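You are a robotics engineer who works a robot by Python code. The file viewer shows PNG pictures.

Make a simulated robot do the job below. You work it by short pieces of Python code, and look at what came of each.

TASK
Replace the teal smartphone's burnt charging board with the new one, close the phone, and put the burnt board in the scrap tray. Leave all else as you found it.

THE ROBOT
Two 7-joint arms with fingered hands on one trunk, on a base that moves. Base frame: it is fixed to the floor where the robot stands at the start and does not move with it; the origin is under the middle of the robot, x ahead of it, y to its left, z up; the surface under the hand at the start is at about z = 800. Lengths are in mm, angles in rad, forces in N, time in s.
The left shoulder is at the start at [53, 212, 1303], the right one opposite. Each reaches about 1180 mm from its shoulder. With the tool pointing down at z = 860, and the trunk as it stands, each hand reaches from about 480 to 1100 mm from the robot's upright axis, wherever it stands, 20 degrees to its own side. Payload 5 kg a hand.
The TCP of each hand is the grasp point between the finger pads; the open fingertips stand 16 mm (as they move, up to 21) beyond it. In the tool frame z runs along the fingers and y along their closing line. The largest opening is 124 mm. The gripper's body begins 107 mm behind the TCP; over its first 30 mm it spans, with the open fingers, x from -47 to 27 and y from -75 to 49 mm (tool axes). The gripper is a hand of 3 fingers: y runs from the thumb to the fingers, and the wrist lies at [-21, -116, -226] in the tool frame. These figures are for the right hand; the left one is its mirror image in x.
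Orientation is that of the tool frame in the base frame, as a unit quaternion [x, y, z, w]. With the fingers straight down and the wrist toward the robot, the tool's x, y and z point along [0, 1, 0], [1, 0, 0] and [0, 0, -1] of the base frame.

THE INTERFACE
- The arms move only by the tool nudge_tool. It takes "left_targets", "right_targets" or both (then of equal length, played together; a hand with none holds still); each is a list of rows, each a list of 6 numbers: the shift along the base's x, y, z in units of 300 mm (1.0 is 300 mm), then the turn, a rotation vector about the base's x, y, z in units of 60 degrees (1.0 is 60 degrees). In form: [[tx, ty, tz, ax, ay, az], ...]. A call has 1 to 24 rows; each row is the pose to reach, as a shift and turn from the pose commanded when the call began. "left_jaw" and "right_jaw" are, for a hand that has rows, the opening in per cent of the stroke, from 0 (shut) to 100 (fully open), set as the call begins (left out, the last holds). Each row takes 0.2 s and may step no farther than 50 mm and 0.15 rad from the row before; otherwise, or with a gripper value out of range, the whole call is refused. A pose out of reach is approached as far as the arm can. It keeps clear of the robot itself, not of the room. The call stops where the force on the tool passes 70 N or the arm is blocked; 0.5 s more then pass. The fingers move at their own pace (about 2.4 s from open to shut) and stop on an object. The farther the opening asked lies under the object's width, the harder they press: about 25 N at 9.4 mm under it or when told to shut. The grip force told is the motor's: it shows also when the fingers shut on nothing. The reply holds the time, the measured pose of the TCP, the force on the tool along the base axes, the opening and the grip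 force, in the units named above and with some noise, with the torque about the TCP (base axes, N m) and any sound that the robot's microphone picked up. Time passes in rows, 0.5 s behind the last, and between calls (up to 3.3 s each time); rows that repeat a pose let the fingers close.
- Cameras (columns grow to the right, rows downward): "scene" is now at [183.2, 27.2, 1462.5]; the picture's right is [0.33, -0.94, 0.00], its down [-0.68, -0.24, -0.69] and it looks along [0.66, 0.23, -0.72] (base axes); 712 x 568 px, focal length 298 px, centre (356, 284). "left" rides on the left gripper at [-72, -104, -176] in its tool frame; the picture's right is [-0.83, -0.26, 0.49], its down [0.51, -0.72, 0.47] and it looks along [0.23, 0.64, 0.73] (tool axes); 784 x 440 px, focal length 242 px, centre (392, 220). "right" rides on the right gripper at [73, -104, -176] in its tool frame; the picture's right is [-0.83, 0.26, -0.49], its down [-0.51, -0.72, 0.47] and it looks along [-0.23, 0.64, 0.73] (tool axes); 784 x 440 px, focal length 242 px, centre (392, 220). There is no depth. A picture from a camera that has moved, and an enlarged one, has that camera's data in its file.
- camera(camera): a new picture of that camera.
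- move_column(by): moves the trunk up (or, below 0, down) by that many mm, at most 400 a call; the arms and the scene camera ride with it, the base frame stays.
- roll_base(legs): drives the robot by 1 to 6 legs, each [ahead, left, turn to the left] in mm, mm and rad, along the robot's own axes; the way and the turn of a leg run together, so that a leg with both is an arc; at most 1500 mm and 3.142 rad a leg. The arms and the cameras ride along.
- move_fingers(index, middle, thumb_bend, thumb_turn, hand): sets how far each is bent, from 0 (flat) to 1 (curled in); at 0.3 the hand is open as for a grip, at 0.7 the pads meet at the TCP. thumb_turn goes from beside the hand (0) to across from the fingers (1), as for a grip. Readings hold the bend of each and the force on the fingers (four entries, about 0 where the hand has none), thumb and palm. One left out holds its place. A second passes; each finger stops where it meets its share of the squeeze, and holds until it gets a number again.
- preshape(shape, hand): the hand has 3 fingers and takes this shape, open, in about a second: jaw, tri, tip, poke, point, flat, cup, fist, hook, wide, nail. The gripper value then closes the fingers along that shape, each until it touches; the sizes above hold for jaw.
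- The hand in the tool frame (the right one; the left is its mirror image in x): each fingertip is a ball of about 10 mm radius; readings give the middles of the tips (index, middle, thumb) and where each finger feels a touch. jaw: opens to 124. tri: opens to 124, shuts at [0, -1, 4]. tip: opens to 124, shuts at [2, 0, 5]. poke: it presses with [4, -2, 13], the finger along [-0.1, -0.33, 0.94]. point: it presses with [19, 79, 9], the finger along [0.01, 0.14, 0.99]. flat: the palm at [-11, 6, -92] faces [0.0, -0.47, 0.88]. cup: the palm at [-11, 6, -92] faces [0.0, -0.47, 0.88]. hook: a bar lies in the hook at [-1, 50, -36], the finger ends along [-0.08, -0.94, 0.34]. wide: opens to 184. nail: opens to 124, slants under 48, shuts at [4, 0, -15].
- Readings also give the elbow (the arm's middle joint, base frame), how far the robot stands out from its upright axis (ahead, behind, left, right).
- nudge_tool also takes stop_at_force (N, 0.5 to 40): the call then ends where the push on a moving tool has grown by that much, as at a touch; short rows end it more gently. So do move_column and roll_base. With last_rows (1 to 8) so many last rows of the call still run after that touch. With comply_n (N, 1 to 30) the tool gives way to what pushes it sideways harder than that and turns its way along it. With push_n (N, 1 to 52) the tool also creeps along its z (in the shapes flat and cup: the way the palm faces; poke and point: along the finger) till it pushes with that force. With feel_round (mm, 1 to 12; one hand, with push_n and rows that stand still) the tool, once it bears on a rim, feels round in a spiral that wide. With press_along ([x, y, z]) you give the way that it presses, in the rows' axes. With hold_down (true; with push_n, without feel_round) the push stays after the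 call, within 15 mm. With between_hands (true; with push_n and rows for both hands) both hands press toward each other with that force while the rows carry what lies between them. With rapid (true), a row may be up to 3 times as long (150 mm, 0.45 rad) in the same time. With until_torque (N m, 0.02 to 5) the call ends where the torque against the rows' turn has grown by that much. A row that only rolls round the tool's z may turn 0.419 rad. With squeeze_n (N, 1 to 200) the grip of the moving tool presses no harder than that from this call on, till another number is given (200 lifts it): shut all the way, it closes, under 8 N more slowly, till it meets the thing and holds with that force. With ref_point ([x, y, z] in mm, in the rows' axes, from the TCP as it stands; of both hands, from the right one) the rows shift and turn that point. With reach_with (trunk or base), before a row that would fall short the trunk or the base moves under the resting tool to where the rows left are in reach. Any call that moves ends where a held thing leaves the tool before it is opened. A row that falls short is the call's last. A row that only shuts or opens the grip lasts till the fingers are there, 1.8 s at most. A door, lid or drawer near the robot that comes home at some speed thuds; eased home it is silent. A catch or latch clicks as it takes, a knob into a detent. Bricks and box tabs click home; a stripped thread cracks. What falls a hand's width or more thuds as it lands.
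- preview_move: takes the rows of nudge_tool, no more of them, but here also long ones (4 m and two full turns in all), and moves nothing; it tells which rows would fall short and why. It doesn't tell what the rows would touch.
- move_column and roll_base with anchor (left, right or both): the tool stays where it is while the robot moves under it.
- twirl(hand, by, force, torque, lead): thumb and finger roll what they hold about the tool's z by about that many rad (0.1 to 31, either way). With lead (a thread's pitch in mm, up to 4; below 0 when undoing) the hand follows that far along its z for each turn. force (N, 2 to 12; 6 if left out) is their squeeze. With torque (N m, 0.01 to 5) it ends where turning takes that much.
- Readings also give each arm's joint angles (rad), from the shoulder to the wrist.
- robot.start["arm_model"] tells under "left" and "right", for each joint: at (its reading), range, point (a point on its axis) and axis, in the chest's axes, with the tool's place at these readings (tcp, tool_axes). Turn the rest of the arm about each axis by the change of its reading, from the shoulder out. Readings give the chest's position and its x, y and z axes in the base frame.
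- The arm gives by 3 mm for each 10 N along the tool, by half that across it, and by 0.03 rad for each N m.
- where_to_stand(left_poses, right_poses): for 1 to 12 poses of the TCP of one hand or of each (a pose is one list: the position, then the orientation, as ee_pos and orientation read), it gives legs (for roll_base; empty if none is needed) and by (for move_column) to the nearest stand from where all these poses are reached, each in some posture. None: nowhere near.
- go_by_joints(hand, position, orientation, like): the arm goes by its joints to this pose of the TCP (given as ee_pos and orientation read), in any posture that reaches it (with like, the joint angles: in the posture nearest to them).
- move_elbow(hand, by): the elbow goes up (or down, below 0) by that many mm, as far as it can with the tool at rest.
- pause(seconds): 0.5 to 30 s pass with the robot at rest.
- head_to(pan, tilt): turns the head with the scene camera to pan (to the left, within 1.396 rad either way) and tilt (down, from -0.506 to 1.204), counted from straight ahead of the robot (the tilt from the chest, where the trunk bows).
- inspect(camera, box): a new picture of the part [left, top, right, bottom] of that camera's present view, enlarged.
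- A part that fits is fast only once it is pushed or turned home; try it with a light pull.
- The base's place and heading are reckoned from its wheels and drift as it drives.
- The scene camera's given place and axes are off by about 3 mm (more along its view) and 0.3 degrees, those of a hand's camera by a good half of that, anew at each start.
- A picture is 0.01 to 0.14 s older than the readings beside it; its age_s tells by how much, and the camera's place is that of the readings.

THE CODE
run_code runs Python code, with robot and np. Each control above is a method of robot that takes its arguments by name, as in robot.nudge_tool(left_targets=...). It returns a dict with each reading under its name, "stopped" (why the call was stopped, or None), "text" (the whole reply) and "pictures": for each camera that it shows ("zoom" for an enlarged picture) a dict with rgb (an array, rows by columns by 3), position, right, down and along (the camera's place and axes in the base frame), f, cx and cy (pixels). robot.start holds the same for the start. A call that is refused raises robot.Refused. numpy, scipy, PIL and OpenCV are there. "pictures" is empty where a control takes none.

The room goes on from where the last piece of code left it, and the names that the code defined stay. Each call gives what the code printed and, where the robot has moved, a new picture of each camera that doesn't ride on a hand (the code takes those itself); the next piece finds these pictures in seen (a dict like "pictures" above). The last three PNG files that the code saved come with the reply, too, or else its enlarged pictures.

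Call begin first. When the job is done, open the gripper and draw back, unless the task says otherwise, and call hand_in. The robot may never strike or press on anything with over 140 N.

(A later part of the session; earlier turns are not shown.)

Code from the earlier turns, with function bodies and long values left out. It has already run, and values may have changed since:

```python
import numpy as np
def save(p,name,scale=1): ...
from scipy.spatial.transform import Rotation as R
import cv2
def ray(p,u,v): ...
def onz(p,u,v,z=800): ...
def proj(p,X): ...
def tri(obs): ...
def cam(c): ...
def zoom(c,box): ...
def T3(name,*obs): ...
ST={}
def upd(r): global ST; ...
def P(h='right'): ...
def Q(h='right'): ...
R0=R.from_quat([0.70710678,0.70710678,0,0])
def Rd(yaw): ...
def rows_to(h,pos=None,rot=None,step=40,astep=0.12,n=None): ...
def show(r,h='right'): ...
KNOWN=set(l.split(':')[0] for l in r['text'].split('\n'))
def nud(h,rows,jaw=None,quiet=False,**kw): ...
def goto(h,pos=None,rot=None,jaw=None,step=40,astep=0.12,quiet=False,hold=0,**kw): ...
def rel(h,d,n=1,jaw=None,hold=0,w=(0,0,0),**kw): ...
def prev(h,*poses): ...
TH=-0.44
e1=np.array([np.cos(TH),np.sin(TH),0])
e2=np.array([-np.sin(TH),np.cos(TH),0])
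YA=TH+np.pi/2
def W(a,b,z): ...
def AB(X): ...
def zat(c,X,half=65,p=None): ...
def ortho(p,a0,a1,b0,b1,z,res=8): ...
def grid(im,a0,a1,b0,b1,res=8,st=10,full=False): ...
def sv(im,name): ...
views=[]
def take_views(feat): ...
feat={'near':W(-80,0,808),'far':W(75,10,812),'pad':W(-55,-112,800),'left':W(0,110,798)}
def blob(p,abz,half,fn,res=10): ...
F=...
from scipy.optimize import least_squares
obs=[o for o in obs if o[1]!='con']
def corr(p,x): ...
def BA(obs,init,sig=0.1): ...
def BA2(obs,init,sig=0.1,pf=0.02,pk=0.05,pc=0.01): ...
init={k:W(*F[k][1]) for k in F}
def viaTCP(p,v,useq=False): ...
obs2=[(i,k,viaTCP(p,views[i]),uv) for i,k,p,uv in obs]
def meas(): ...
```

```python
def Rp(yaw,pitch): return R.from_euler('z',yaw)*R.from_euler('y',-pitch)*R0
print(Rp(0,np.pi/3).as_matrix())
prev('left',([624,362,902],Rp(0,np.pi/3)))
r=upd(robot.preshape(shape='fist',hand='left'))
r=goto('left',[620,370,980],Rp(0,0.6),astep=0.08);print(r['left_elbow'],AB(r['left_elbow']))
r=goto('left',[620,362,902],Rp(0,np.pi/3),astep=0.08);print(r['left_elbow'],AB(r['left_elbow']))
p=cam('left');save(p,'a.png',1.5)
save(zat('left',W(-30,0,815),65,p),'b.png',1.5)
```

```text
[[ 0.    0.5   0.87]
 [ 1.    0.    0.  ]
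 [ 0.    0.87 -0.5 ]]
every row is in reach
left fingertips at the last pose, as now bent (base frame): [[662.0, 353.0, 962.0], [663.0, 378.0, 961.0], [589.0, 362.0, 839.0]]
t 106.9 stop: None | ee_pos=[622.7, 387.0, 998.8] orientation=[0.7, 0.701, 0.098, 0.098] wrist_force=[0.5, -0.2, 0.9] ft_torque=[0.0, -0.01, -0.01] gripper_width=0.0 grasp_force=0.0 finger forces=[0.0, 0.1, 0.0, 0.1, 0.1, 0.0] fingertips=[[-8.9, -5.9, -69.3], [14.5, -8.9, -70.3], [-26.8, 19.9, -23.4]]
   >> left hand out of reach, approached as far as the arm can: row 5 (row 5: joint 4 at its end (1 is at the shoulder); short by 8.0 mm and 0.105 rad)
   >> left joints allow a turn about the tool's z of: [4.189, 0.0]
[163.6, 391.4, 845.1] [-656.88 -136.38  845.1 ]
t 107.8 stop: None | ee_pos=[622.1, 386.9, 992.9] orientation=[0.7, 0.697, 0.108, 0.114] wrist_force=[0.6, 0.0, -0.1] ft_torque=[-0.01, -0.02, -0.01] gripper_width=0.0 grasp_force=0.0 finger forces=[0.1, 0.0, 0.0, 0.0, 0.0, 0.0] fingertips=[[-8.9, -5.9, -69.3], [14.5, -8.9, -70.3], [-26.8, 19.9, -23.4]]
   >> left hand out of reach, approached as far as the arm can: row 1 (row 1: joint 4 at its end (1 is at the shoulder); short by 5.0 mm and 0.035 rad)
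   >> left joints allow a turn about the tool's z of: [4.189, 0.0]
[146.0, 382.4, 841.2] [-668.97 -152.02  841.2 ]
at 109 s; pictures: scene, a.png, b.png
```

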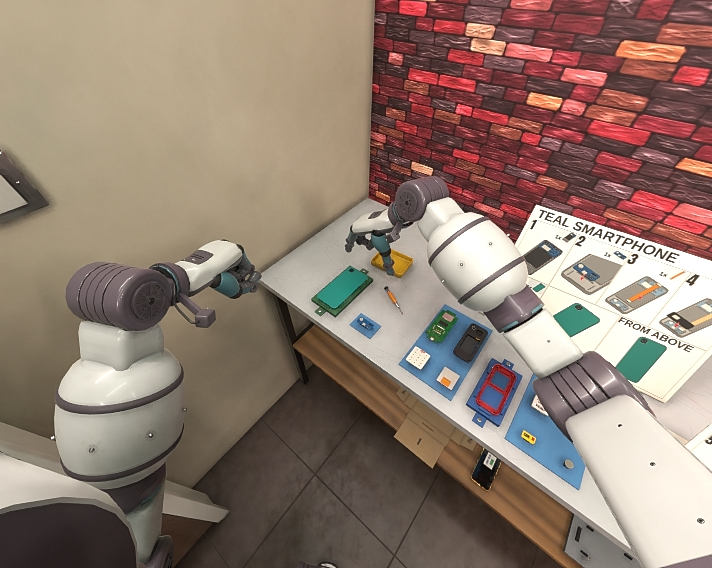

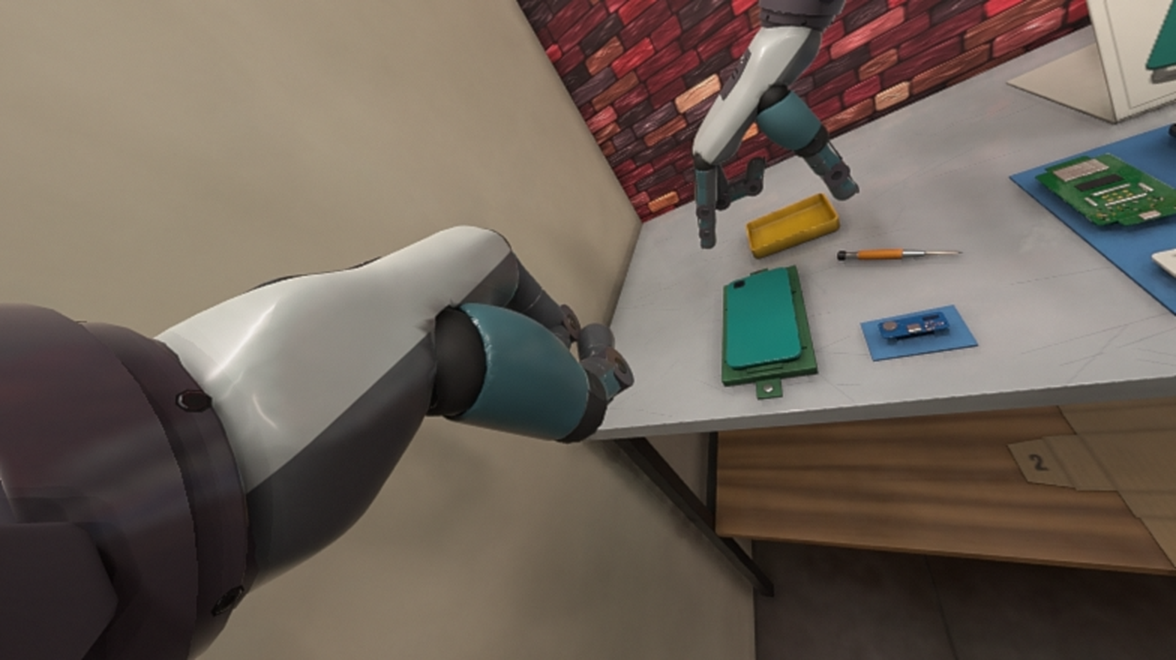

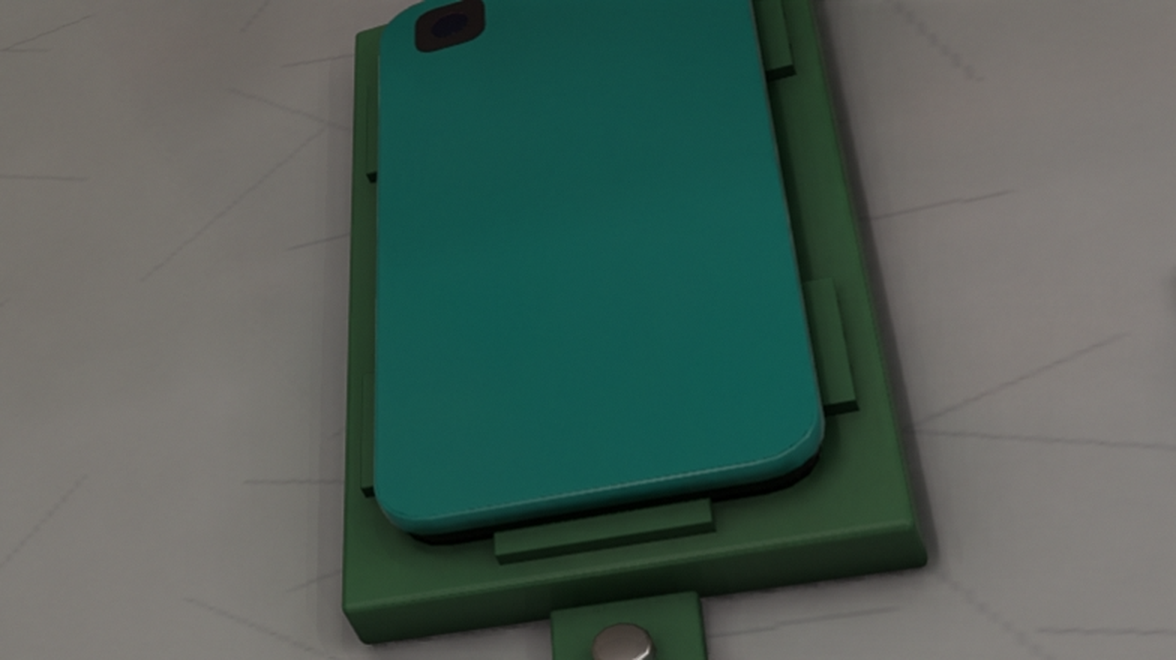

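```python
r=goto('left',[640,375,910],Rp(0,0.35),astep=0.08,step=30);print(r['left_elbow'],r['left_joint angles'])
r=goto('left',[635,365,890],Rp(0,np.pi/3),astep=0.08);print(r['left_elbow'],AB(r['left_elbow']),r['left_joint angles'],r['stands out'])
p=cam('left');save(p,'a.png',1.5);print(AB(p['position']))
save(zat('left',W(-30,0,815),65,p),'b.png',1.5)
```

```text
t 112.1 stop: None | ee_pos=[639.0, 374.1, 909.4] orientation=[0.696, 0.697, 0.122, 0.122] wrist_force=[0.1, -0.2, 0.0] ft_torque=[0.0, 0.0, 0.01] gripper_width=0.0 grasp_force=0.2 finger forces=[0.0, 0.0, 0.1, 0.1, 0.1, 0.1] fingertips=[[-8.9, -5.9, -69.3], [14.5, -8.9, -70.3], [-26.8, 19.9, -23.4]]
   >> left joints allow a turn about the tool's z of: [4.189, -2.269]
[80.2, 364.8, 844.6] [0.138, 0.213, 0.307, 2.402, 0.386, -1.225, -0.047]
t 114.5 stop: None | ee_pos=[636.6, 365.7, 890.7] orientation=[0.611, 0.613, 0.357, 0.351] wrist_force=[-0.3, 0.4, -0.2] ft_torque=[0.03, -0.01, 0.03] gripper_width=0.0 grasp_force=0.0 finger forces=[0.0, 0.1, 0.1, 0.0, 0.0, 0.0] fingertips=[[-9.1, -6.7, -70.1], [14.5, -8.9, -70.3], [-26.8, 19.9, -23.4]]
   >> left joints allow a turn about the tool's z of: [1.745, -0.175]
[-56.7, 373.8, 889.7] [-848.7  -246.14  889.7 ] [-0.187, 0.246, 0.187, 2.203, 0.422, 0.019, -0.122] [814.0, 260.0, 426.0, 376.0]
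[-371.05 -110.8   887.6 ]
at 116 s; pictures: scene, a.png, b.png
```

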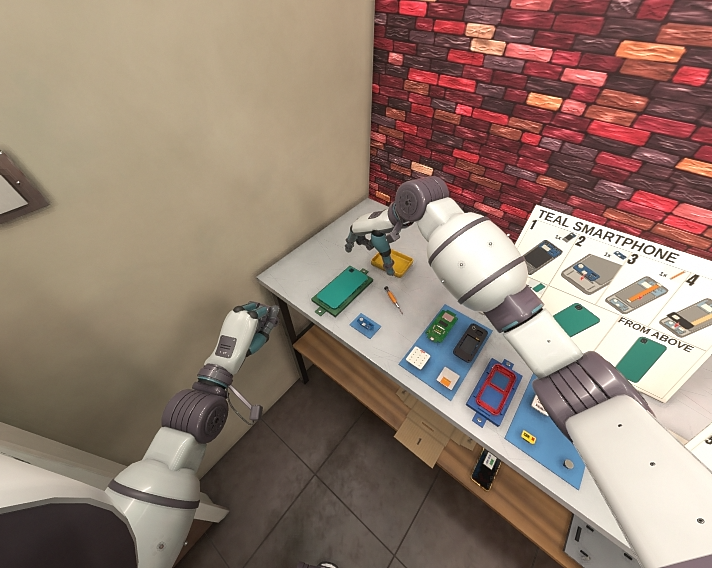

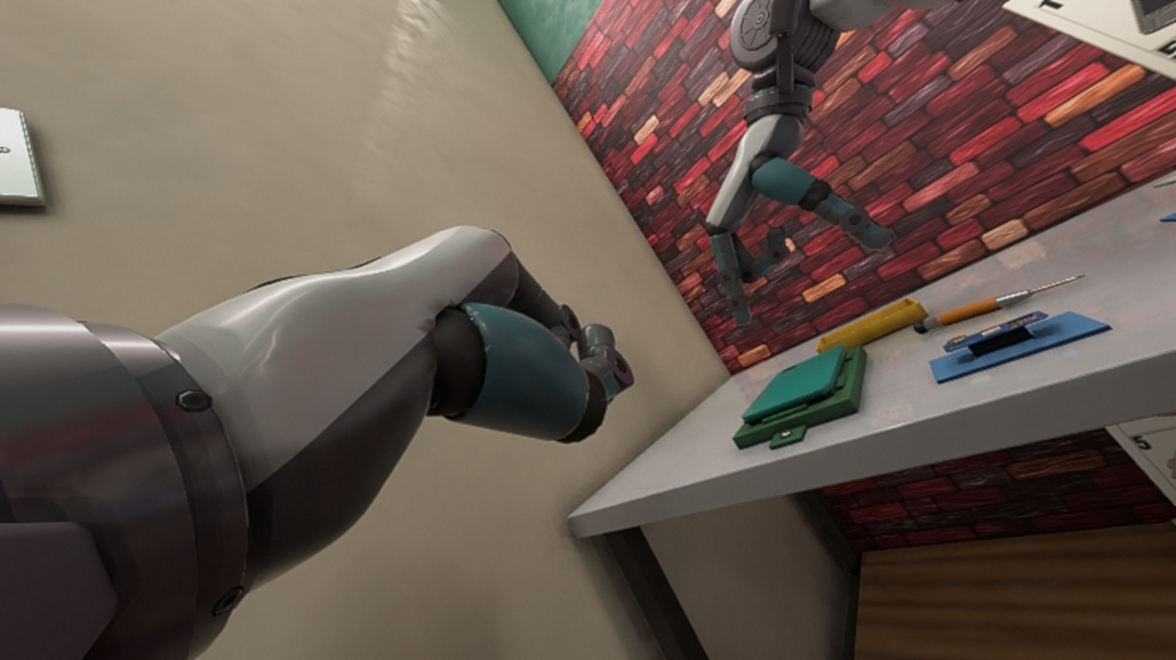

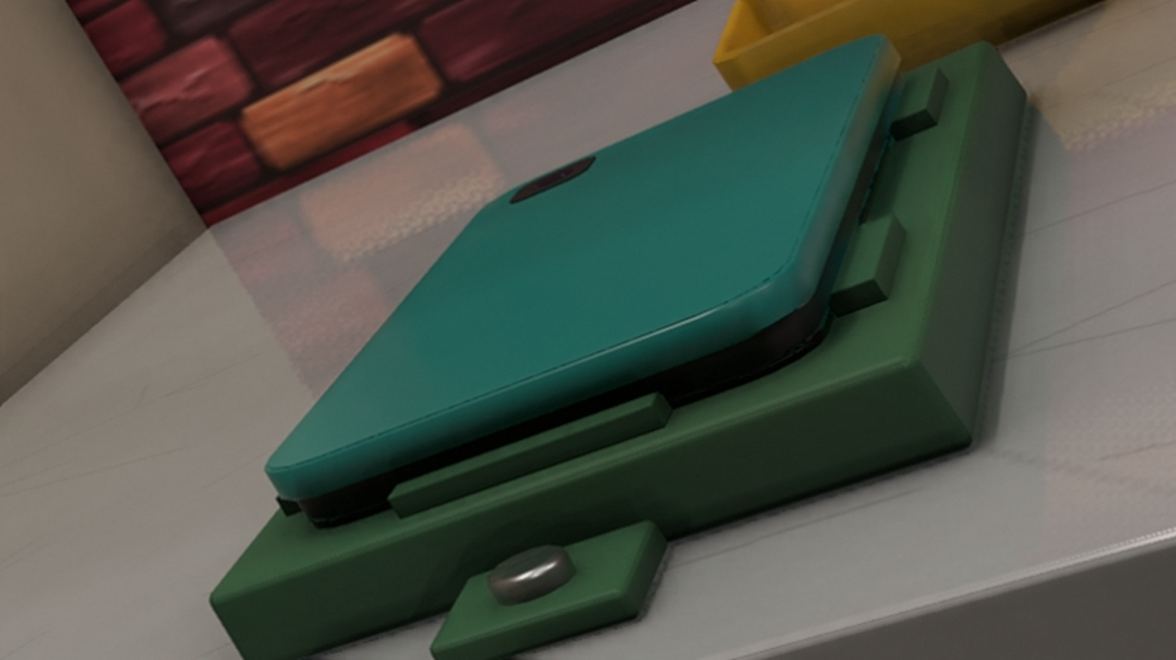

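```python
CMD={'right':[P('right'),Q('right'),1],'left':[P('left'),Q('left'),1]}
def mv(h,pos=None,rot=None,jaw=None,step=40,astep=0.1,hold=0,n=None,free=True,quiet=True,**kw):
    c=CMD[h]
    pos=c[0].copy() if pos is None else np.array(pos,float); rot=c[1] if rot is None else rot
    d=pos-c[0];w=(rot*c[1].inv()).as_rotvec()
    if n is None: n=int(max(1,np.ceil(np.linalg.norm(d)/step),np.ceil(np.linalg.norm(w)/astep)))
    assert n+hold<=24,n
    rows=[list(d*(i/n)/300)+list(w*(i/n)/(np.pi/3)) for i in range(1,n+1)]
    r=nud(h,rows+[rows[-1]]*hold,jaw,quiet=quiet,**kw)
    if quiet and not r['stopped']:
        for l in r['text'].split('\n'):
            if l.split(':')[0] not in KNOWN and 'joints allow' not in l: print('   >>',l)
    if r['stopped'] or 'push_n' in kw or 'comply_n' in kw or 'out of reach' in r['text']:
        CMD[h]=[P(h),Q(h),0]
    else:
        moved=np.linalg.norm(d)>0.5 or np.linalg.norm(w)>0.005
        if free and moved:
            k=c[2]+1
            pos=pos+(P(h)-pos)/k; rot=R.from_rotvec((Q(h)*rot.inv()).as_rotvec()/k)*rot
            CMD[h]=[pos,rot,min(k,12)]
        else: CMD[h]=[pos,rot,c[2]]
    return r
def mr(h,da=0,db=0,dz=0,dyaw=0,**kw):
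    c=CMD[h];return mv(h,c[0]+da*e1+db*e2+np.array([0,0,dz]),R.from_euler('z',dyaw)*c[1],**kw)
def st(r=None,h='right'):
    r=r or ST
    print('cmd',AB(CMD[h][0]),'meas',AB(r[h+'_ee_pos']),'F',r.get(h+'_mean force',r[h+'_wrist_force']),'T',r[h+'_ft_torque'],'w',r[h+'_gripper_width'],'g',r[h+'_grasp_force'],'ff',r[h+'_finger forces'],'tips',r[h+'_fingertips'][0],r[h+'_fingertips'][2])
def tips(h='right',cmd=True):
    c=CMD[h];t=ST[h+'_fingertips']
    return [(c[0]+c[1].apply(t[i])) if cmd else (P(h)+Q(h).apply(t[i])) for i in (0,2)]
def look(p,X,width=110,size=(1100,620)):
    o=np.array(p['position'],float);al=np.array(X,float)-o;D=np.linalg.norm(al);al/=D
    rt=np.cross(al,[0,0,1]);rt/=np.linalg.norm(rt);dn=np.cross(al,rt)
    f=size[0]/width*D;cx,cy=size[0]/2,size[1]/2
    uu,vv=np.meshgrid(np.arange(size[0])+.5,np.arange(size[1])+.5)
    d=al+((uu-cx)/f)[...,None]*rt+((vv-cy)/f)[...,None]*dn
    zc=d@np.array(p['along']);u=p['cx']+p['f']*(d@np.array(p['right']))/zc-.5;v=p['cy']+p['f']*(d@np.array(p['down']))/zc-.5
    im=cv2.remap(np.asarray(p['rgb']).astype(np.uint8),u.astype(np.float32),v.astype(np.float32),cv2.INTER_CUBIC)
    return dict(rgb=im,position=o,right=rt,down=dn,along=al,f=f,cx=cx,cy=cy)
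def bright(im,g=0.7): return (255*(np.asarray(im)/255.)**g).astype(np.uint8)
ims=[]
for (a,b,z,yaw) in [(-20,-90,900,TH),(75,-20,890,YA)]:
    mv('right',W(a,b,z),Rd(yaw),hold=1);st()
    p=cam('right');zz=zat('right',W(0,0,815),140,p)
    views.append(take_views(feat));views[-1]['all']=zz
    ims.append(grid(ortho(zz,-90,90,-55,55,818,5),-90,90,-55,55,5))
sv(np.hstack(ims),'a.png')
```

```text
cmd [-19.   -89.97 899.95] meas [-18.01 -89.94 899.9 ] F [0.9, 1.0, 0.5] T [-0.03, -0.05, 0.0] w 110.7 g 0.1 ff [0.0, 0.0, 0.1, 0.0, 0.0, 0.0] tips [1.2, 70.5, 4.0] [0.2, -72.8, 2.5]
cmd [ 75.24 -19.98 890.07] meas [ 75.71 -19.95 890.2 ] F [0.6, 0.0, -0.4] T [-0.01, 0.01, 0.0] w 110.7 g 0.1 ff [0.0, 0.0, 0.0, 0.1, 0.0, 0.1] tips [1.2, 70.5, 4.0] [-0.2, -72.9, 2.5]
at 129 s; pictures: scene, a.png
```

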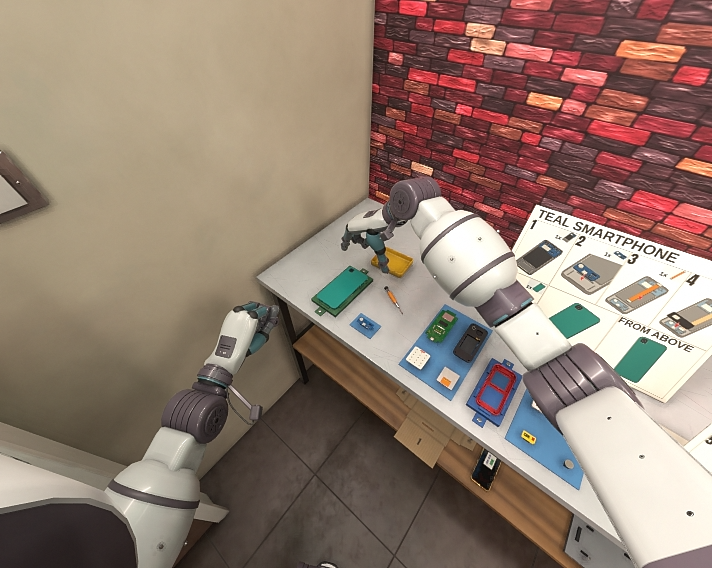

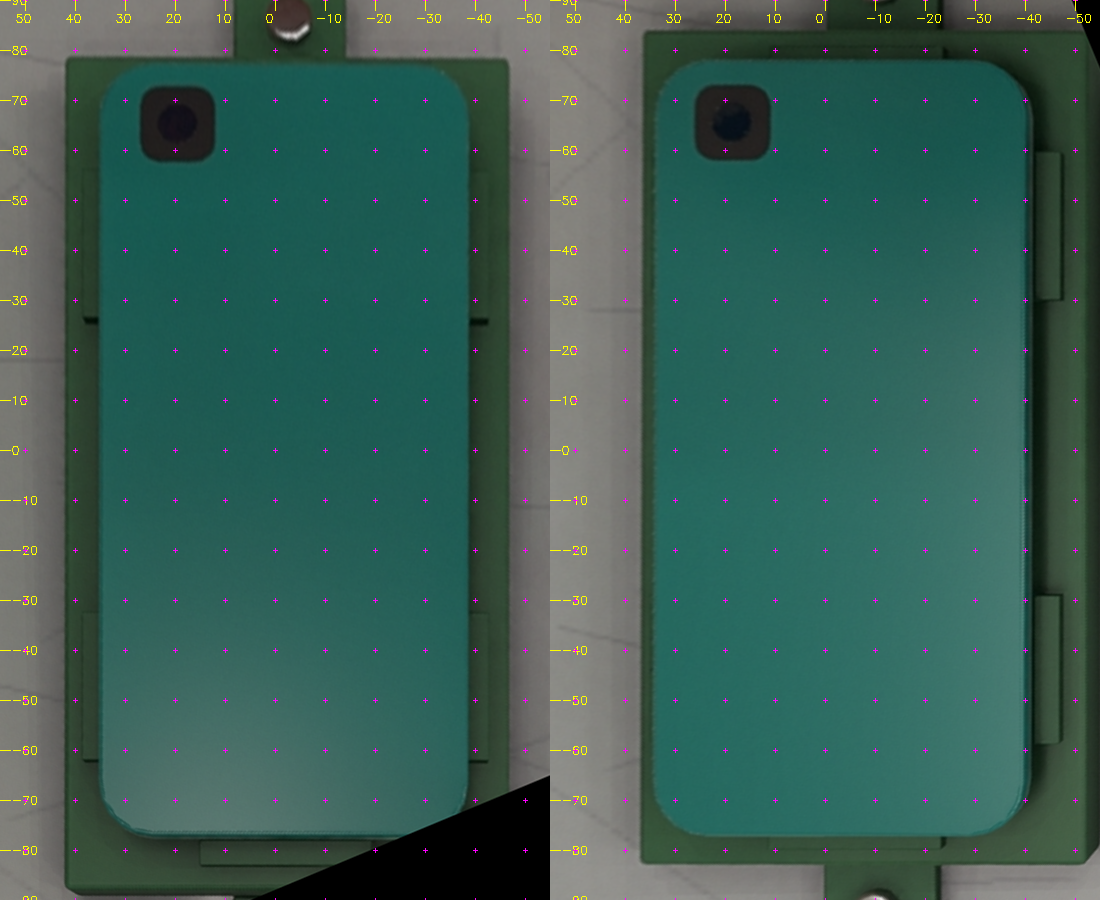

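```python
for i in (5,6):
    v=views[i]
    for k,(vk,abz,half,fn) in F.items():
        if vk in v and k!='con':
            uv,im=blob(v[vk],abz,half+1,fn)
            if uv is not None: obs.append((i,k,v[vk],uv))
CT=np.mean([v['q'].inv().apply(np.array(v['full']['position'])-v['pos']) for v in views],0);print(CT)
CT=np.array([73,-104,-176.])
def avgpos(p,v):
    q=dict(p);q['position']=(np.array(p['position'])+v['pos']+v['q'].apply(CT))/2;return q
def BA3(obs,init,sig=0.12):
    ks=sorted(set(o[1] for o in obs));vs=sorted(set(o[0] for o in obs));N=7+6*len(vs)
    def f(x):
        res=list(x[:3]/1.3)+list(x[3:6]/0.003)+[x[6]/0.004]
        for j in range(len(vs)): res+=list(x[7+6*j:10+6*j]/0.45)+list(x[10+6*j:13+6*j]/0.0008)
        for i,k,p,uv in obs:
            j=vs.index(i);q=corr(p,x[:6]+x[7+6*j:13+6*j]);X=x[N+3*ks.index(k):N+3+3*ks.index(k)]
            d=X-q['position'];dd=d@q['along'];n=np.array([d@q['right'],d@q['down']])/dd*(1+x[6])
            res+=list((n-(uv-[p['cx'],p['cy']])/p['f'])*dd/sig)
        return np.array(res)
    x0=np.r_[np.zeros(N),np.concatenate([init[k] for k in ks])]
    s=least_squares(f,x0,x_scale='jac');sd=np.sqrt(np.diag(np.linalg.inv(s.jac.T@s.jac)))
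    print('off',s.x[:3],np.degrees(s.x[3:6]),'f',s.x[6],'sd',sd[:3],np.degrees(sd[3:6]),'rms',np.std(s.fun[N:]*sig),'chi',np.sum(s.fun**2),len(s.fun)-len(s.x))
    for j,k in enumerate(ks): print(k,AB(s.x[N+3*j:N+3+3*j]),sd[N+3*j:N+3+3*j])
    return s.x
x=BA3([(i,k,avgpos(p,views[i]),uv) for i,k,p,uv in obs],init)
print([(o[0],o[1]) for o in obs])
```

```text
[  72.87 -104.14 -176.06]
off [ 0.73 -0.25  0.65] [-0.06  0.08 -0.03] f 0.0001315332766133535 sd [0.82 0.85 1.08] [0.12 0.12 0.14] rms 0.03189428495322792 chi 12.685318178160339 36
bf [100.59  -2.55 802.31] [0.85 0.45 2.25]
bn [-97.77  -1.92 802.65] [0.5  0.51 2.22]
cam [ 66.08  18.74 818.53] [0.69 0.4  2.13]
mot [ -52.5  -113.28  811.89] [0.53 0.49 2.14]
[(0, 'bn'), (0, 'mot'), (1, 'bn'), (1, 'bf'), (1, 'cam'), (2, 'bn'), (2, 'bf'), (2, 'cam'), (3, 'bn'), (3, 'bf'), (3, 'cam'), (3, 'mot'), (4, 'bn'), (4, 'bf'), (4, 'cam'), (4, 'mot'), (1, 'mot'), (5, 'bn'), (5, 'bf'), (5, 'cam'), (6, 'bn'), (6, 'bf'), (6, 'cam'), (6, 'mot')]
at 129 s; pictures: none, as the robot has not moved
```

```python
mv('right',W(0,60,900),Rd(YA))
r=upd(robot.preshape(shape='jaw',hand='right'))
r=mv('right',W(0,118,870),Rd(YA),jaw=62,hold=4);st();print(r['right_fingertips'],AB(r['right_elbow']))
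r=mv('right',W(0,118,826),hold=1);st()
save(look(zat('left',W(0,118,810),80),W(0,118,815),170),'a.png')
r=mv('right',W(0,118,806),n=20,stop_at_force=2.5);st()
save(look(zat('left',W(0,118,810),80),W(0,118,815),170),'b.png')
print(r['text'])
```

```text
cmd [ -0.49 118.02 869.92] meas [ -2.44 118.11 869.6 ] F [0.15, 0.33, -0.44] T [0.0, 0.01, 0.03] w 76.9 g 0.1 ff [0.1, 0.0, 0.1, 0.0, 0.0, 0.0] tips [8.5, 48.4, 5.0] [-0.1, -48.7, 4.1]
[[8.5, 48.4, 5.0], [-15.1, 48.0, 5.1], [-0.1, -48.7, 4.1]] [ -86.15 -423.43 1051.8 ]
cmd [  0.17 117.98 825.87] meas [  1.   117.85 825.2 ] F [-0.2, 0.4, -0.5] T [-0.02, 0.04, -0.02] w 76.8 g 0.1 ff [0.0, 0.0, 0.1, 0.1, 0.0, 0.0] tips [8.5, 48.4, 5.0] [-0.1, -48.7, 4.1]
t 139.5 stop: stopped in row 14 (right hand): the force on the tool changed by as much as was asked; the commanded pose now lies on the row's line, as far along as the tool got | ee_pos=[867.5, 341.6, 815.2] orientation=[0.216, 0.976, 0.001, 0.0] wrist_force=[0.6, 0.1, 1.2] ft_torque=[0.09, -0.06, -0.01] gripper_width=76.9 grasp_force=0.1 finger forces=[0.1, 1.6, 0.0, 0.1, 0.0, 0.0] fingertips=[[8.5, 48.4, 5.0], [-15.2, 48.3, 4.8], [-0.1, -48.7, 4.1]]
   >> right_touch: [-, [-11.1, 47.4, 15.8], -]
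   >> right joints allow a turn about the tool's z of: [1.92, -0.698]
   >> stopped in row 14 (right hand): the force on the tool changed by as much as was asked; the commanded pose now lies on the row's line, as far along as the tool got
cmd [  1.19 118.38 815.2 ] meas [  1.19 118.38 815.2 ] F [0.6, 0.1, 1.2] T [0.09, -0.06, -0.01] w 76.9 g 0.1 ff [0.1, 1.6, 0.0, 0.1, 0.0, 0.0] tips [8.5, 48.4, 5.0] [-0.1, -48.7, 4.1]
time: 139.5
left_ee_pos: [637.2, 365.7, 890.4]
left_orientation: [0.612, 0.612, 0.356, 0.352]
left_wrist_force: [0.6, -0.8, 0.0]
left_ft_torque: [0.02, -0.02, 0.02]
left_gripper_width: 0.0
left_grasp_force: 0.0
left_shape: fist
left_bend: [1.0, 1.0, 0.85, 0.83]
left_finger forces: [0.1, 0.0, 0.0, 0.0, 0.1, 0.0]
left_fingertips: [[-9.1, -6.7, -70.1], [14.5, -8.9, -70.3], [-26.8, 19.9, -23.4]]
left_joint angles: [-0.187, 0.244, 0.187, 2.203, 0.422, 0.017, -0.122]
left_elbow: [-58.5, 370.9, 889.8]
right_ee_pos: [867.5, 341.6, 815.2]
right_orientation: [0.216, 0.976, 0.001, 0.0]
right_wrist_force: [0.6, 0.1, 1.2]
right_ft_torque: [0.09, -0.06, -0.01]
right_gripper_width: 76.9
right_grasp_force: 0.1
right_shape: jaw
right_bend: [0.45, 0.45, 0.45, 0.99]
right_finger forces: [0.1, 1.6, 0.0, 0.1, 0.0, 0.0]
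right_fingertips: [[8.5, 48.4, 5.0], [-15.2, 48.3, 4.8], [-0.1, -48.7, 4.1]]
right_touch: [-, [-11.1, 47.4, 15.8], -]
right_joint angles: [1.396, -0.028, -1.25, 1.04, 1.058, -0.918, -0.187]
right_elbow: [570.2, -122.9, 1068.3]
right joints allow a turn about the tool's z of: [1.92, -0.698]
trunk travel left (down, up): [-491.0, 72.0]
robot x, y, heading: [103.1, 38.3, -0.0]
stands out: [830.0, 260.0, 425.0, 282.0]
chest position: [133.9, 39.4, 1309.6]
chest axes: [[0.9349, 0.0014, -0.355], [-0.0015, 1.0, 0.0], [0.355, 0.0005, 0.9349]]
head pan, tilt: [0.25, 0.852]
stopped in row 14 (right hand): the force on the tool changed by as much as was asked; the commanded pose now lies on the row's line, as far along as the tool got
at 139 s; pictures: scene, a.png, b.png
```

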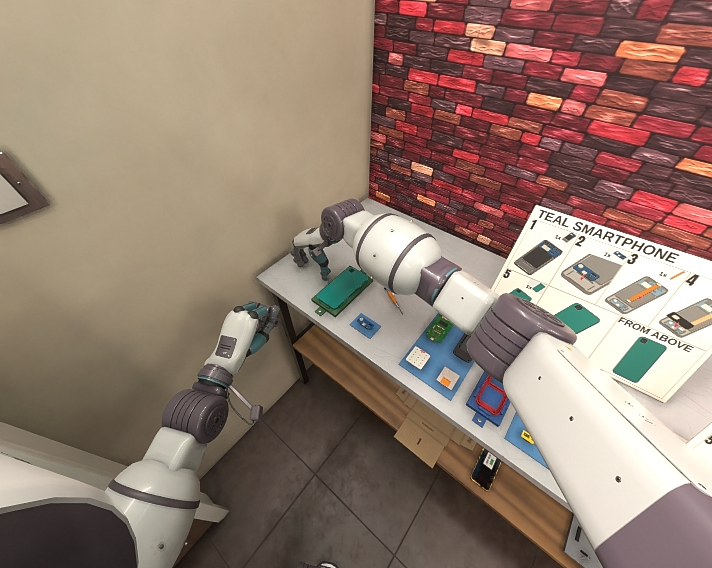

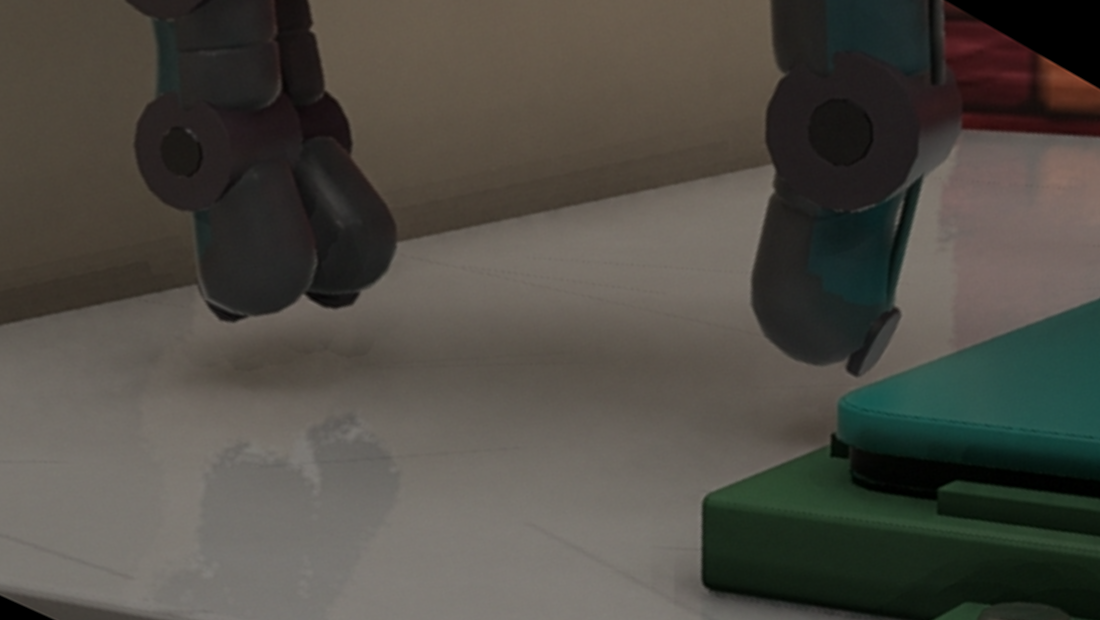

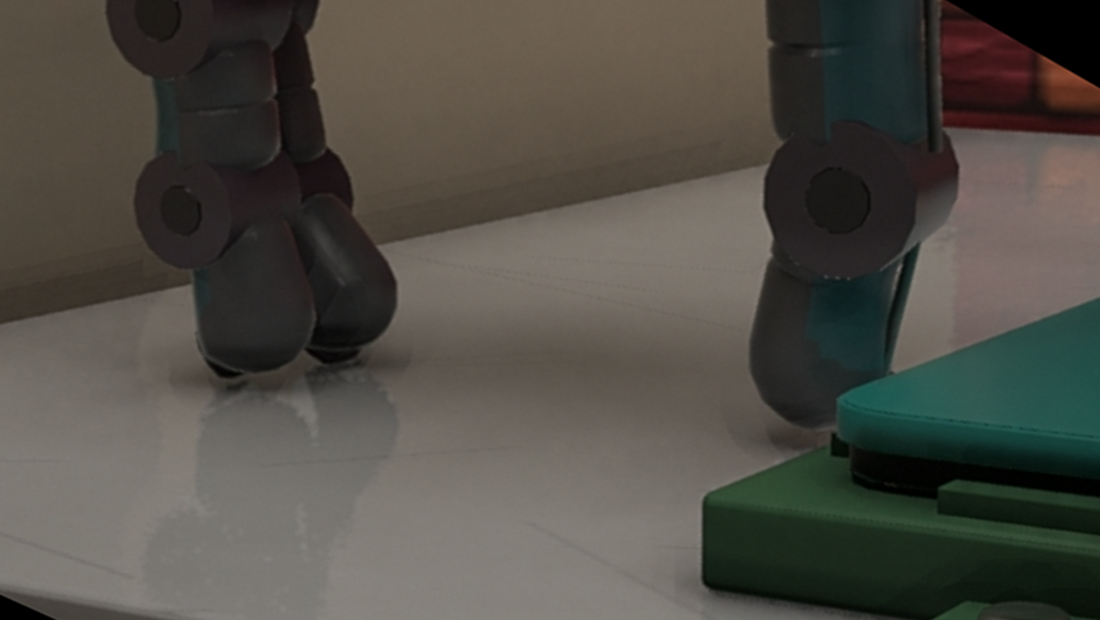

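```python
ZT=799.5
def side(X,width=150,name='a.png',half=None):
    p=cam('left');D=np.linalg.norm(np.array(X)-p['position'])
    u0=proj(p,X);rt=np.cross(np.array(X)-p['position'],[0,0,1]);rt/=np.linalg.norm(rt)
    h=max(65,np.abs(proj(p,np.array(X)+rt*width/2)-u0)[0]*1.1) if half is None else half
    l=look(zat('left',X,h,p),X,width)
    if name: sv(bright(l['rgb']),name)
    return l
mr('right',dz=15);mr('right',dz=30)
r=mv('right',W(1,-2.3,860),Rd(YA),jaw=68,hold=2);st()
r=mv('right',W(1,-2.3,840),Rd(YA));r=mv('right',W(1,-2.3,830),Rd(YA),hold=1);st()
l=side(W(0,-2,822),150)
p=cam('right');zz=zat('right',W(0,-2,815),170,p);save(zz,'b.png',1.5)
print([AB(t) for t in tips()],[proj(l,t) for t in tips()])
```

```text
cmd [  0.66  -1.98 860.2 ] meas [ -0.03  -1.34 860.6 ] F [-0.87, -0.4, 0.12] T [-0.02, 0.01, 0.02] w 83.9 g 0.1 ff [0.0, 0.0, 0.0, 0.0, 0.0, 0.0] tips [7.9, 52.4, 4.1] [-0.6, -53.3, 4.2]
cmd [  0.96  -2.27 829.7 ] meas [  0.8   -2.17 828.5 ] F [0.5, -0.9, 0.6] T [-0.02, 0.01, -0.03] w 84.1 g 0.0 ff [0.1, 0.0, 0.0, 0.0, 0.0, 0.0] tips [7.9, 52.4, 4.1] [-0.6, -53.3, 4.2]
[array([ -6.88,  50.13, 825.58]), array([  1.5 , -55.58, 825.53])] [array([176. , 274.8]), array([944.18, 301.08])]
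at 144 s; pictures: scene, a.png, b.png
```

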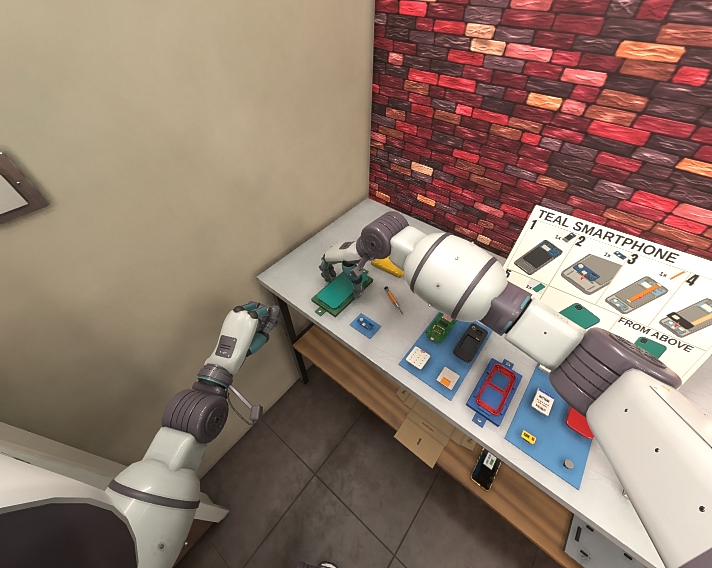

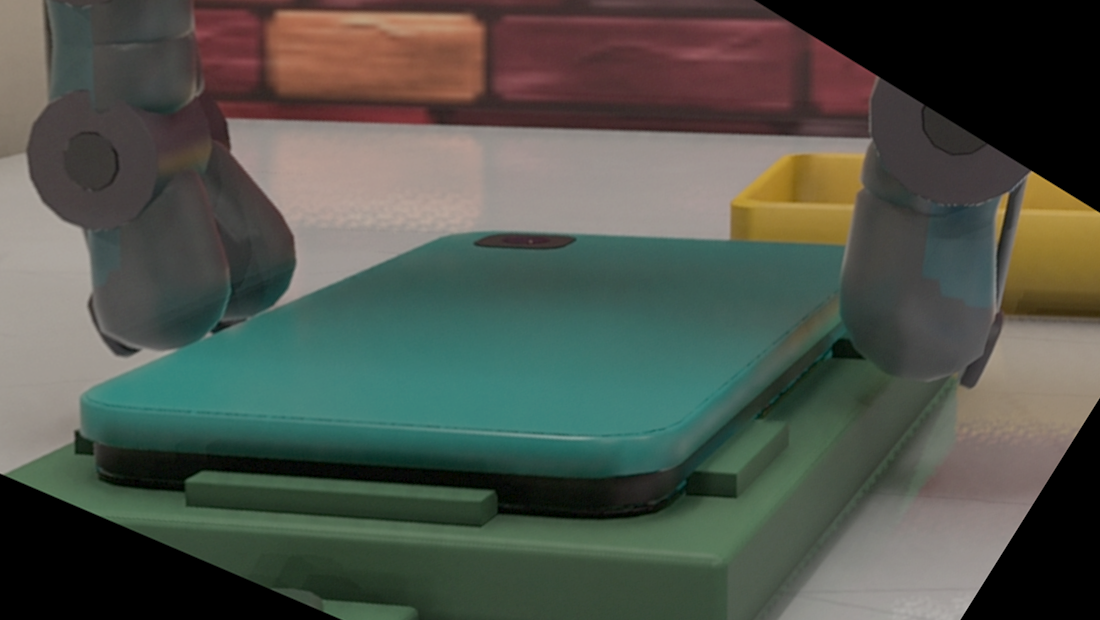

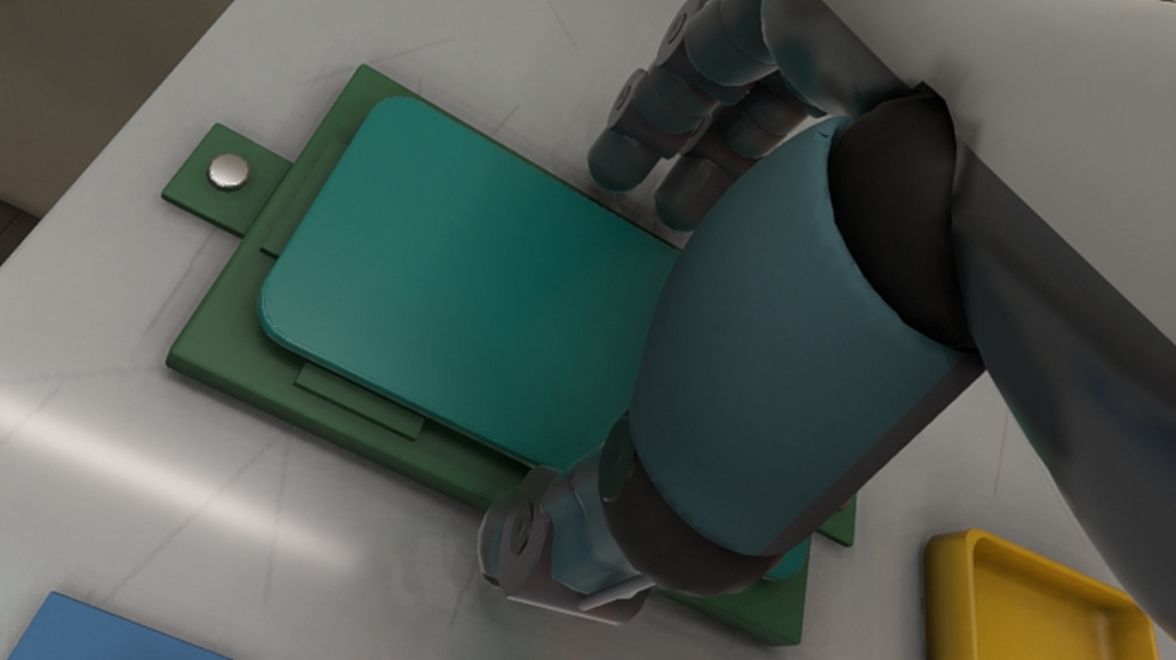

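```python
def mark(l,pts,col=(255,0,0),r=None):
    im=l['rgb'] if isinstance(l,dict) else None
    for X in pts:
        u,v=proj(l,X);cv2.drawMarker(im,(int(round(u-.5)),int(round(v-.5))),col,0,11,1)
        if r: cv2.circle(im,(int(round(u-.5)),int(round(v-.5))),int(round(r*l['f']/((X-l['position'])@l['along']))),col,1)
def poly(l,pts,col=(255,255,0)):
    uv=np.array([proj(l,X)-.5 for X in pts]);cv2.polylines(l['rgb'],[np.round(uv*16).astype(np.int32)],True,col,1,cv2.LINE_AA,4)
def rrect(a,b,la,lb,r,z,yaw=0):
    pts=[]
    for sa,sb,t0 in [(1,1,0),(-1,1,90),(-1,-1,180),(1,-1,270)]:
        for t in np.radians(np.linspace(t0,t0+90,6)):
            x,y=sa*(la/2-r)+r*np.cos(t),sb*(lb/2-r)+r*np.sin(t)
            pts.append(W(a+x*np.cos(yaw)-y*np.sin(yaw),b+x*np.sin(yaw)+y*np.cos(yaw),z))
    return pts
l=side(W(-10,-2,815),170,None);l['rgb']=bright(l['rgb'])
mark(l,tips(),r=10);mark(l,[W(66.1,18.7,819.6),W(-97.8,-1.9,803.7)]);poly(l,rrect(0.9,-2.3,154,74,10,819.6));poly(l,rrect(0.9,-2.3,170,90,0.5,809.6))
save(l,'a.png');lA=l
q=dict(zz);q['rgb']=cv2.resize(np.asarray(zz['rgb']),None,fx=1.5,fy=1.5,interpolation=cv2.INTER_CUBIC);q['f']*=1.5;q['cx']*=1.5;q['cy']*=1.5
mark(q,tips(),r=10);poly(q,rrect(0.9,-2.3,154,74,10,819.6));poly(q,rrect(0.9,-2.3,170,90,0.5,809.6));mark(q,[W(-97.8,-1.9,803.7)]);save(q,'b.png')
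```

```text
at 144 s; pictures: a.png, b.png
```

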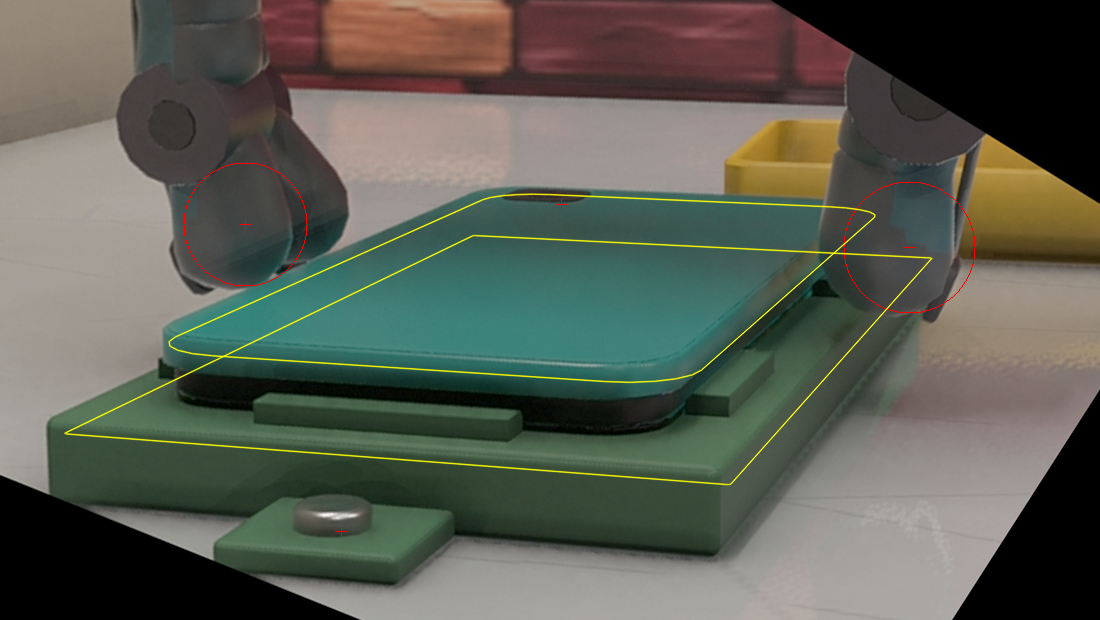

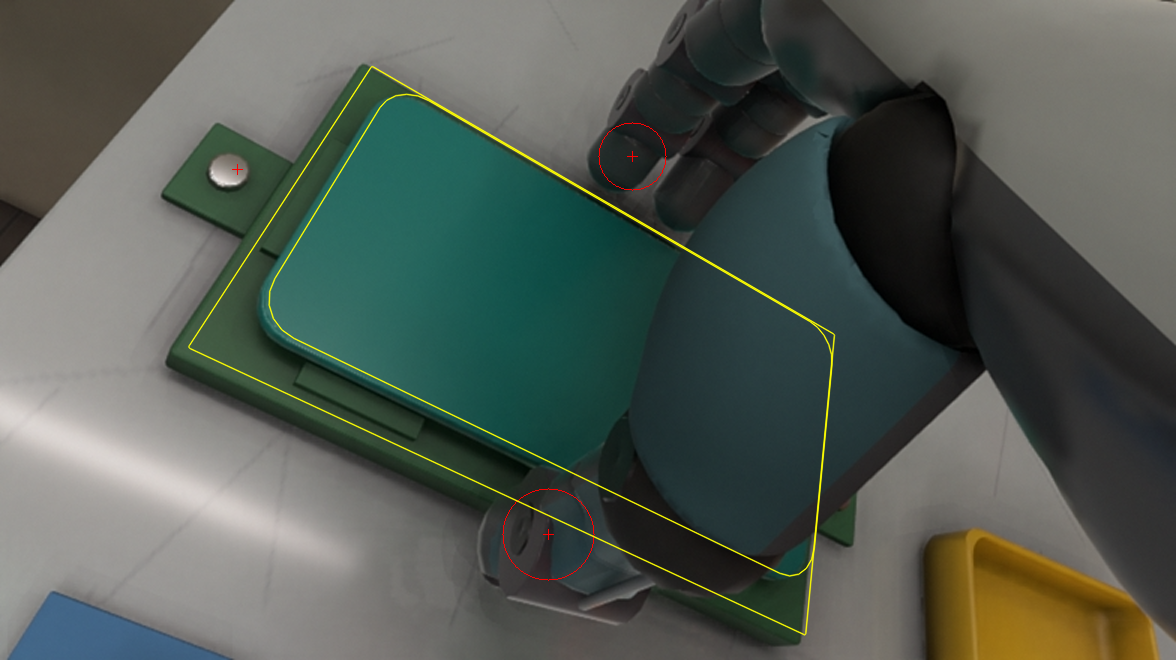

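```python
r=mr('right',db=-0.7,jaw=64,hold=4);st()
r=mr('right',dz=-6,n=12,stop_at_force=2);st()
l=side(W(-10,-2,820),150)
```

```text
cmd [  0.96  -2.85 829.48] meas [  0.93  -2.21 828.4 ] F [-0.08, 0.21, 0.07] T [0.01, 0.0, 0.0] w 79.9 g 0.2 ff [0.0, 0.1, 0.0, 0.0, 0.1, 0.1] tips [7.6, 48.3, 5.2] [0.1, -49.4, 3.7]
   >> right_touch: [[8.1, 45.2, 13.0], [-16.5, 46.3, 13.5], [-0.1, -47.4, 13.5]]
cmd [  0.93  -2.78 823.83] meas [  0.79  -2.39 825.9 ] F [0.5, -0.4, 1.5] T [0.02, 0.0, 0.01] w 79.9 g 0.0 ff [0.4, 0.7, 0.1, 0.1, 0.5, 0.0] tips [7.6, 48.3, 5.2] [0.1, -49.4, 3.7]
at 148 s; pictures: scene, a.png
```

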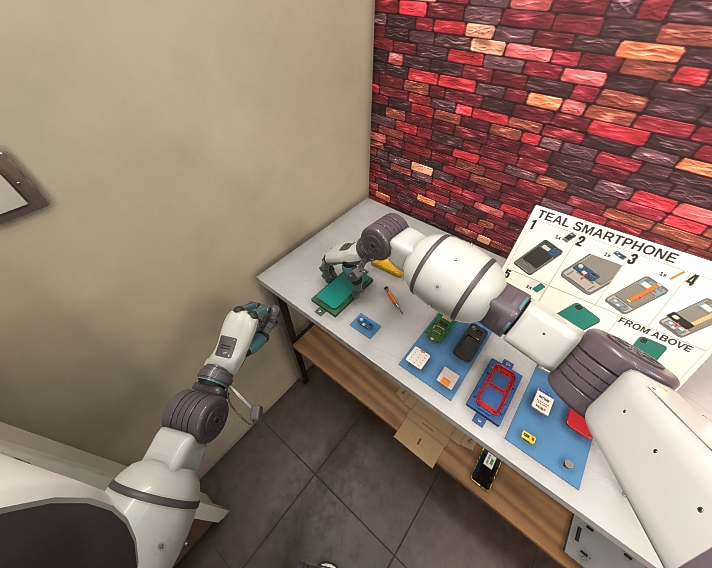

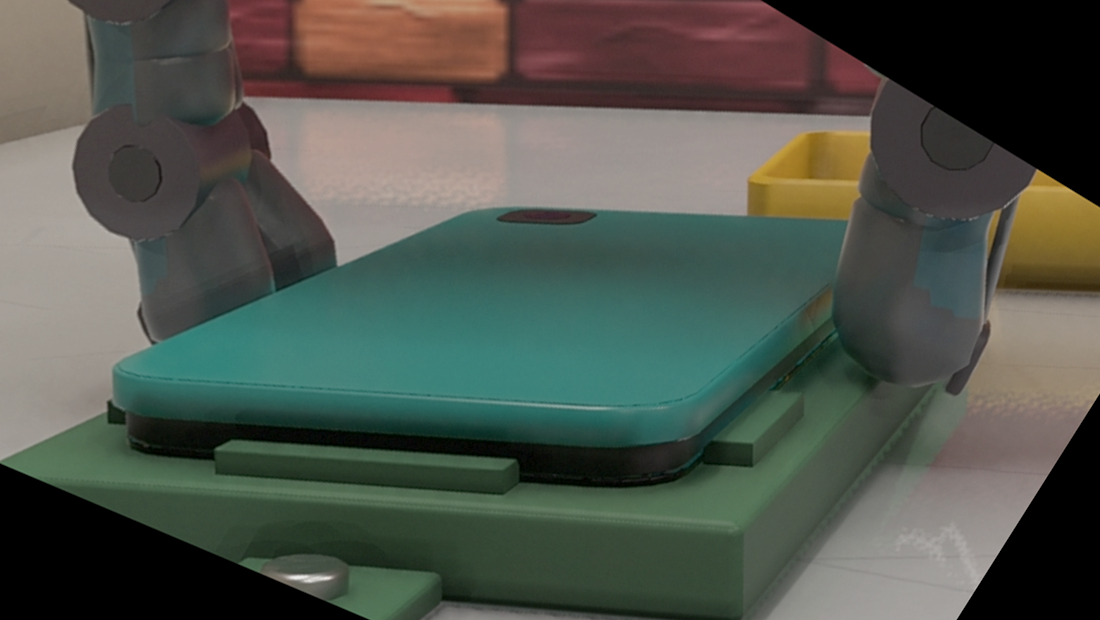

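```python
r=mr('right',db=-0.5,dz=0.5,free=False)
r=mr('right',jaw=45,hold=5,free=False,squeeze_n=25);st()
G_cover=[CMD['right'][0].copy(),CMD['right'][1]]
for i in range(3):
    r=mr('right',dz=1.5,hold=2,free=False);st()
l=side(W(-10,-2,820),150)
```

```text
>> right_touch: [[7.9, 45.1, 13.5], [-14.9, 46.2, 12.4], [-0.5, -47.3, 12.6]]
   >> right_touch: [[9.4, 36.4, 6.4], [-21.4, 45.1, 15.9], [-0.2, -38.0, 4.1]]
   >> heard: pop
cmd [  0.93  -3.28 824.33] meas [  2.09  -2.55 826.1 ] F [0.97, 1.2, 3.42] T [0.1, -0.08, 0.02] w 67.6 g 24.7 ff [15.6, 10.8, 0.0, 0.0, 22.9, 0.0] tips [9.2, 43.3, 5.2] [-0.5, -44.4, 4.2]
   >> right_touch: [[8.4, 37.3, 5.1], [-20.4, 46.3, 16.5], [0.0, -36.2, 4.6]]
cmd [  0.93  -3.28 825.83] meas [  2.04  -2.69 826.4 ] F [1.54, 1.73, 1.49] T [0.12, -0.07, 0.06] w 67.6 g 25.3 ff [15.6, 10.7, 0.0, 0.0, 22.4, 0.1] tips [9.2, 43.3, 5.2] [-0.5, -44.4, 4.2]
   >> right_touch: [[9.1, 37.2, 4.3], [-20.9, 44.6, 15.7], [-0.5, -35.7, 4.2]]
cmd [  0.93  -3.28 827.33] meas [  2.01  -2.15 826.1 ] F [1.12, 1.54, -1.6] T [0.02, 0.01, 0.11] w 67.2 g 25.2 ff [15.0, 10.2, 0.0, 0.1, 22.5, 0.0] tips [9.2, 43.3, 5.2] [-0.5, -44.4, 4.2]
   >> right_touch: [[9.3, 37.2, 5.4], [-22.5, 46.1, 16.2], [-0.4, -35.8, 3.5]]
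cmd [  0.93  -3.28 828.83] meas [  1.78  -2.14 826.6 ] F [2.18, 2.12, -3.45] T [-0.01, 0.07, 0.05] w 67.3 g 25.1 ff [15.3, 9.7, 0.0, 0.0, 21.8, 0.0] tips [9.2, 43.3, 5.2] [-0.5, -44.4, 4.2]
at 151 s; pictures: scene, a.png
```

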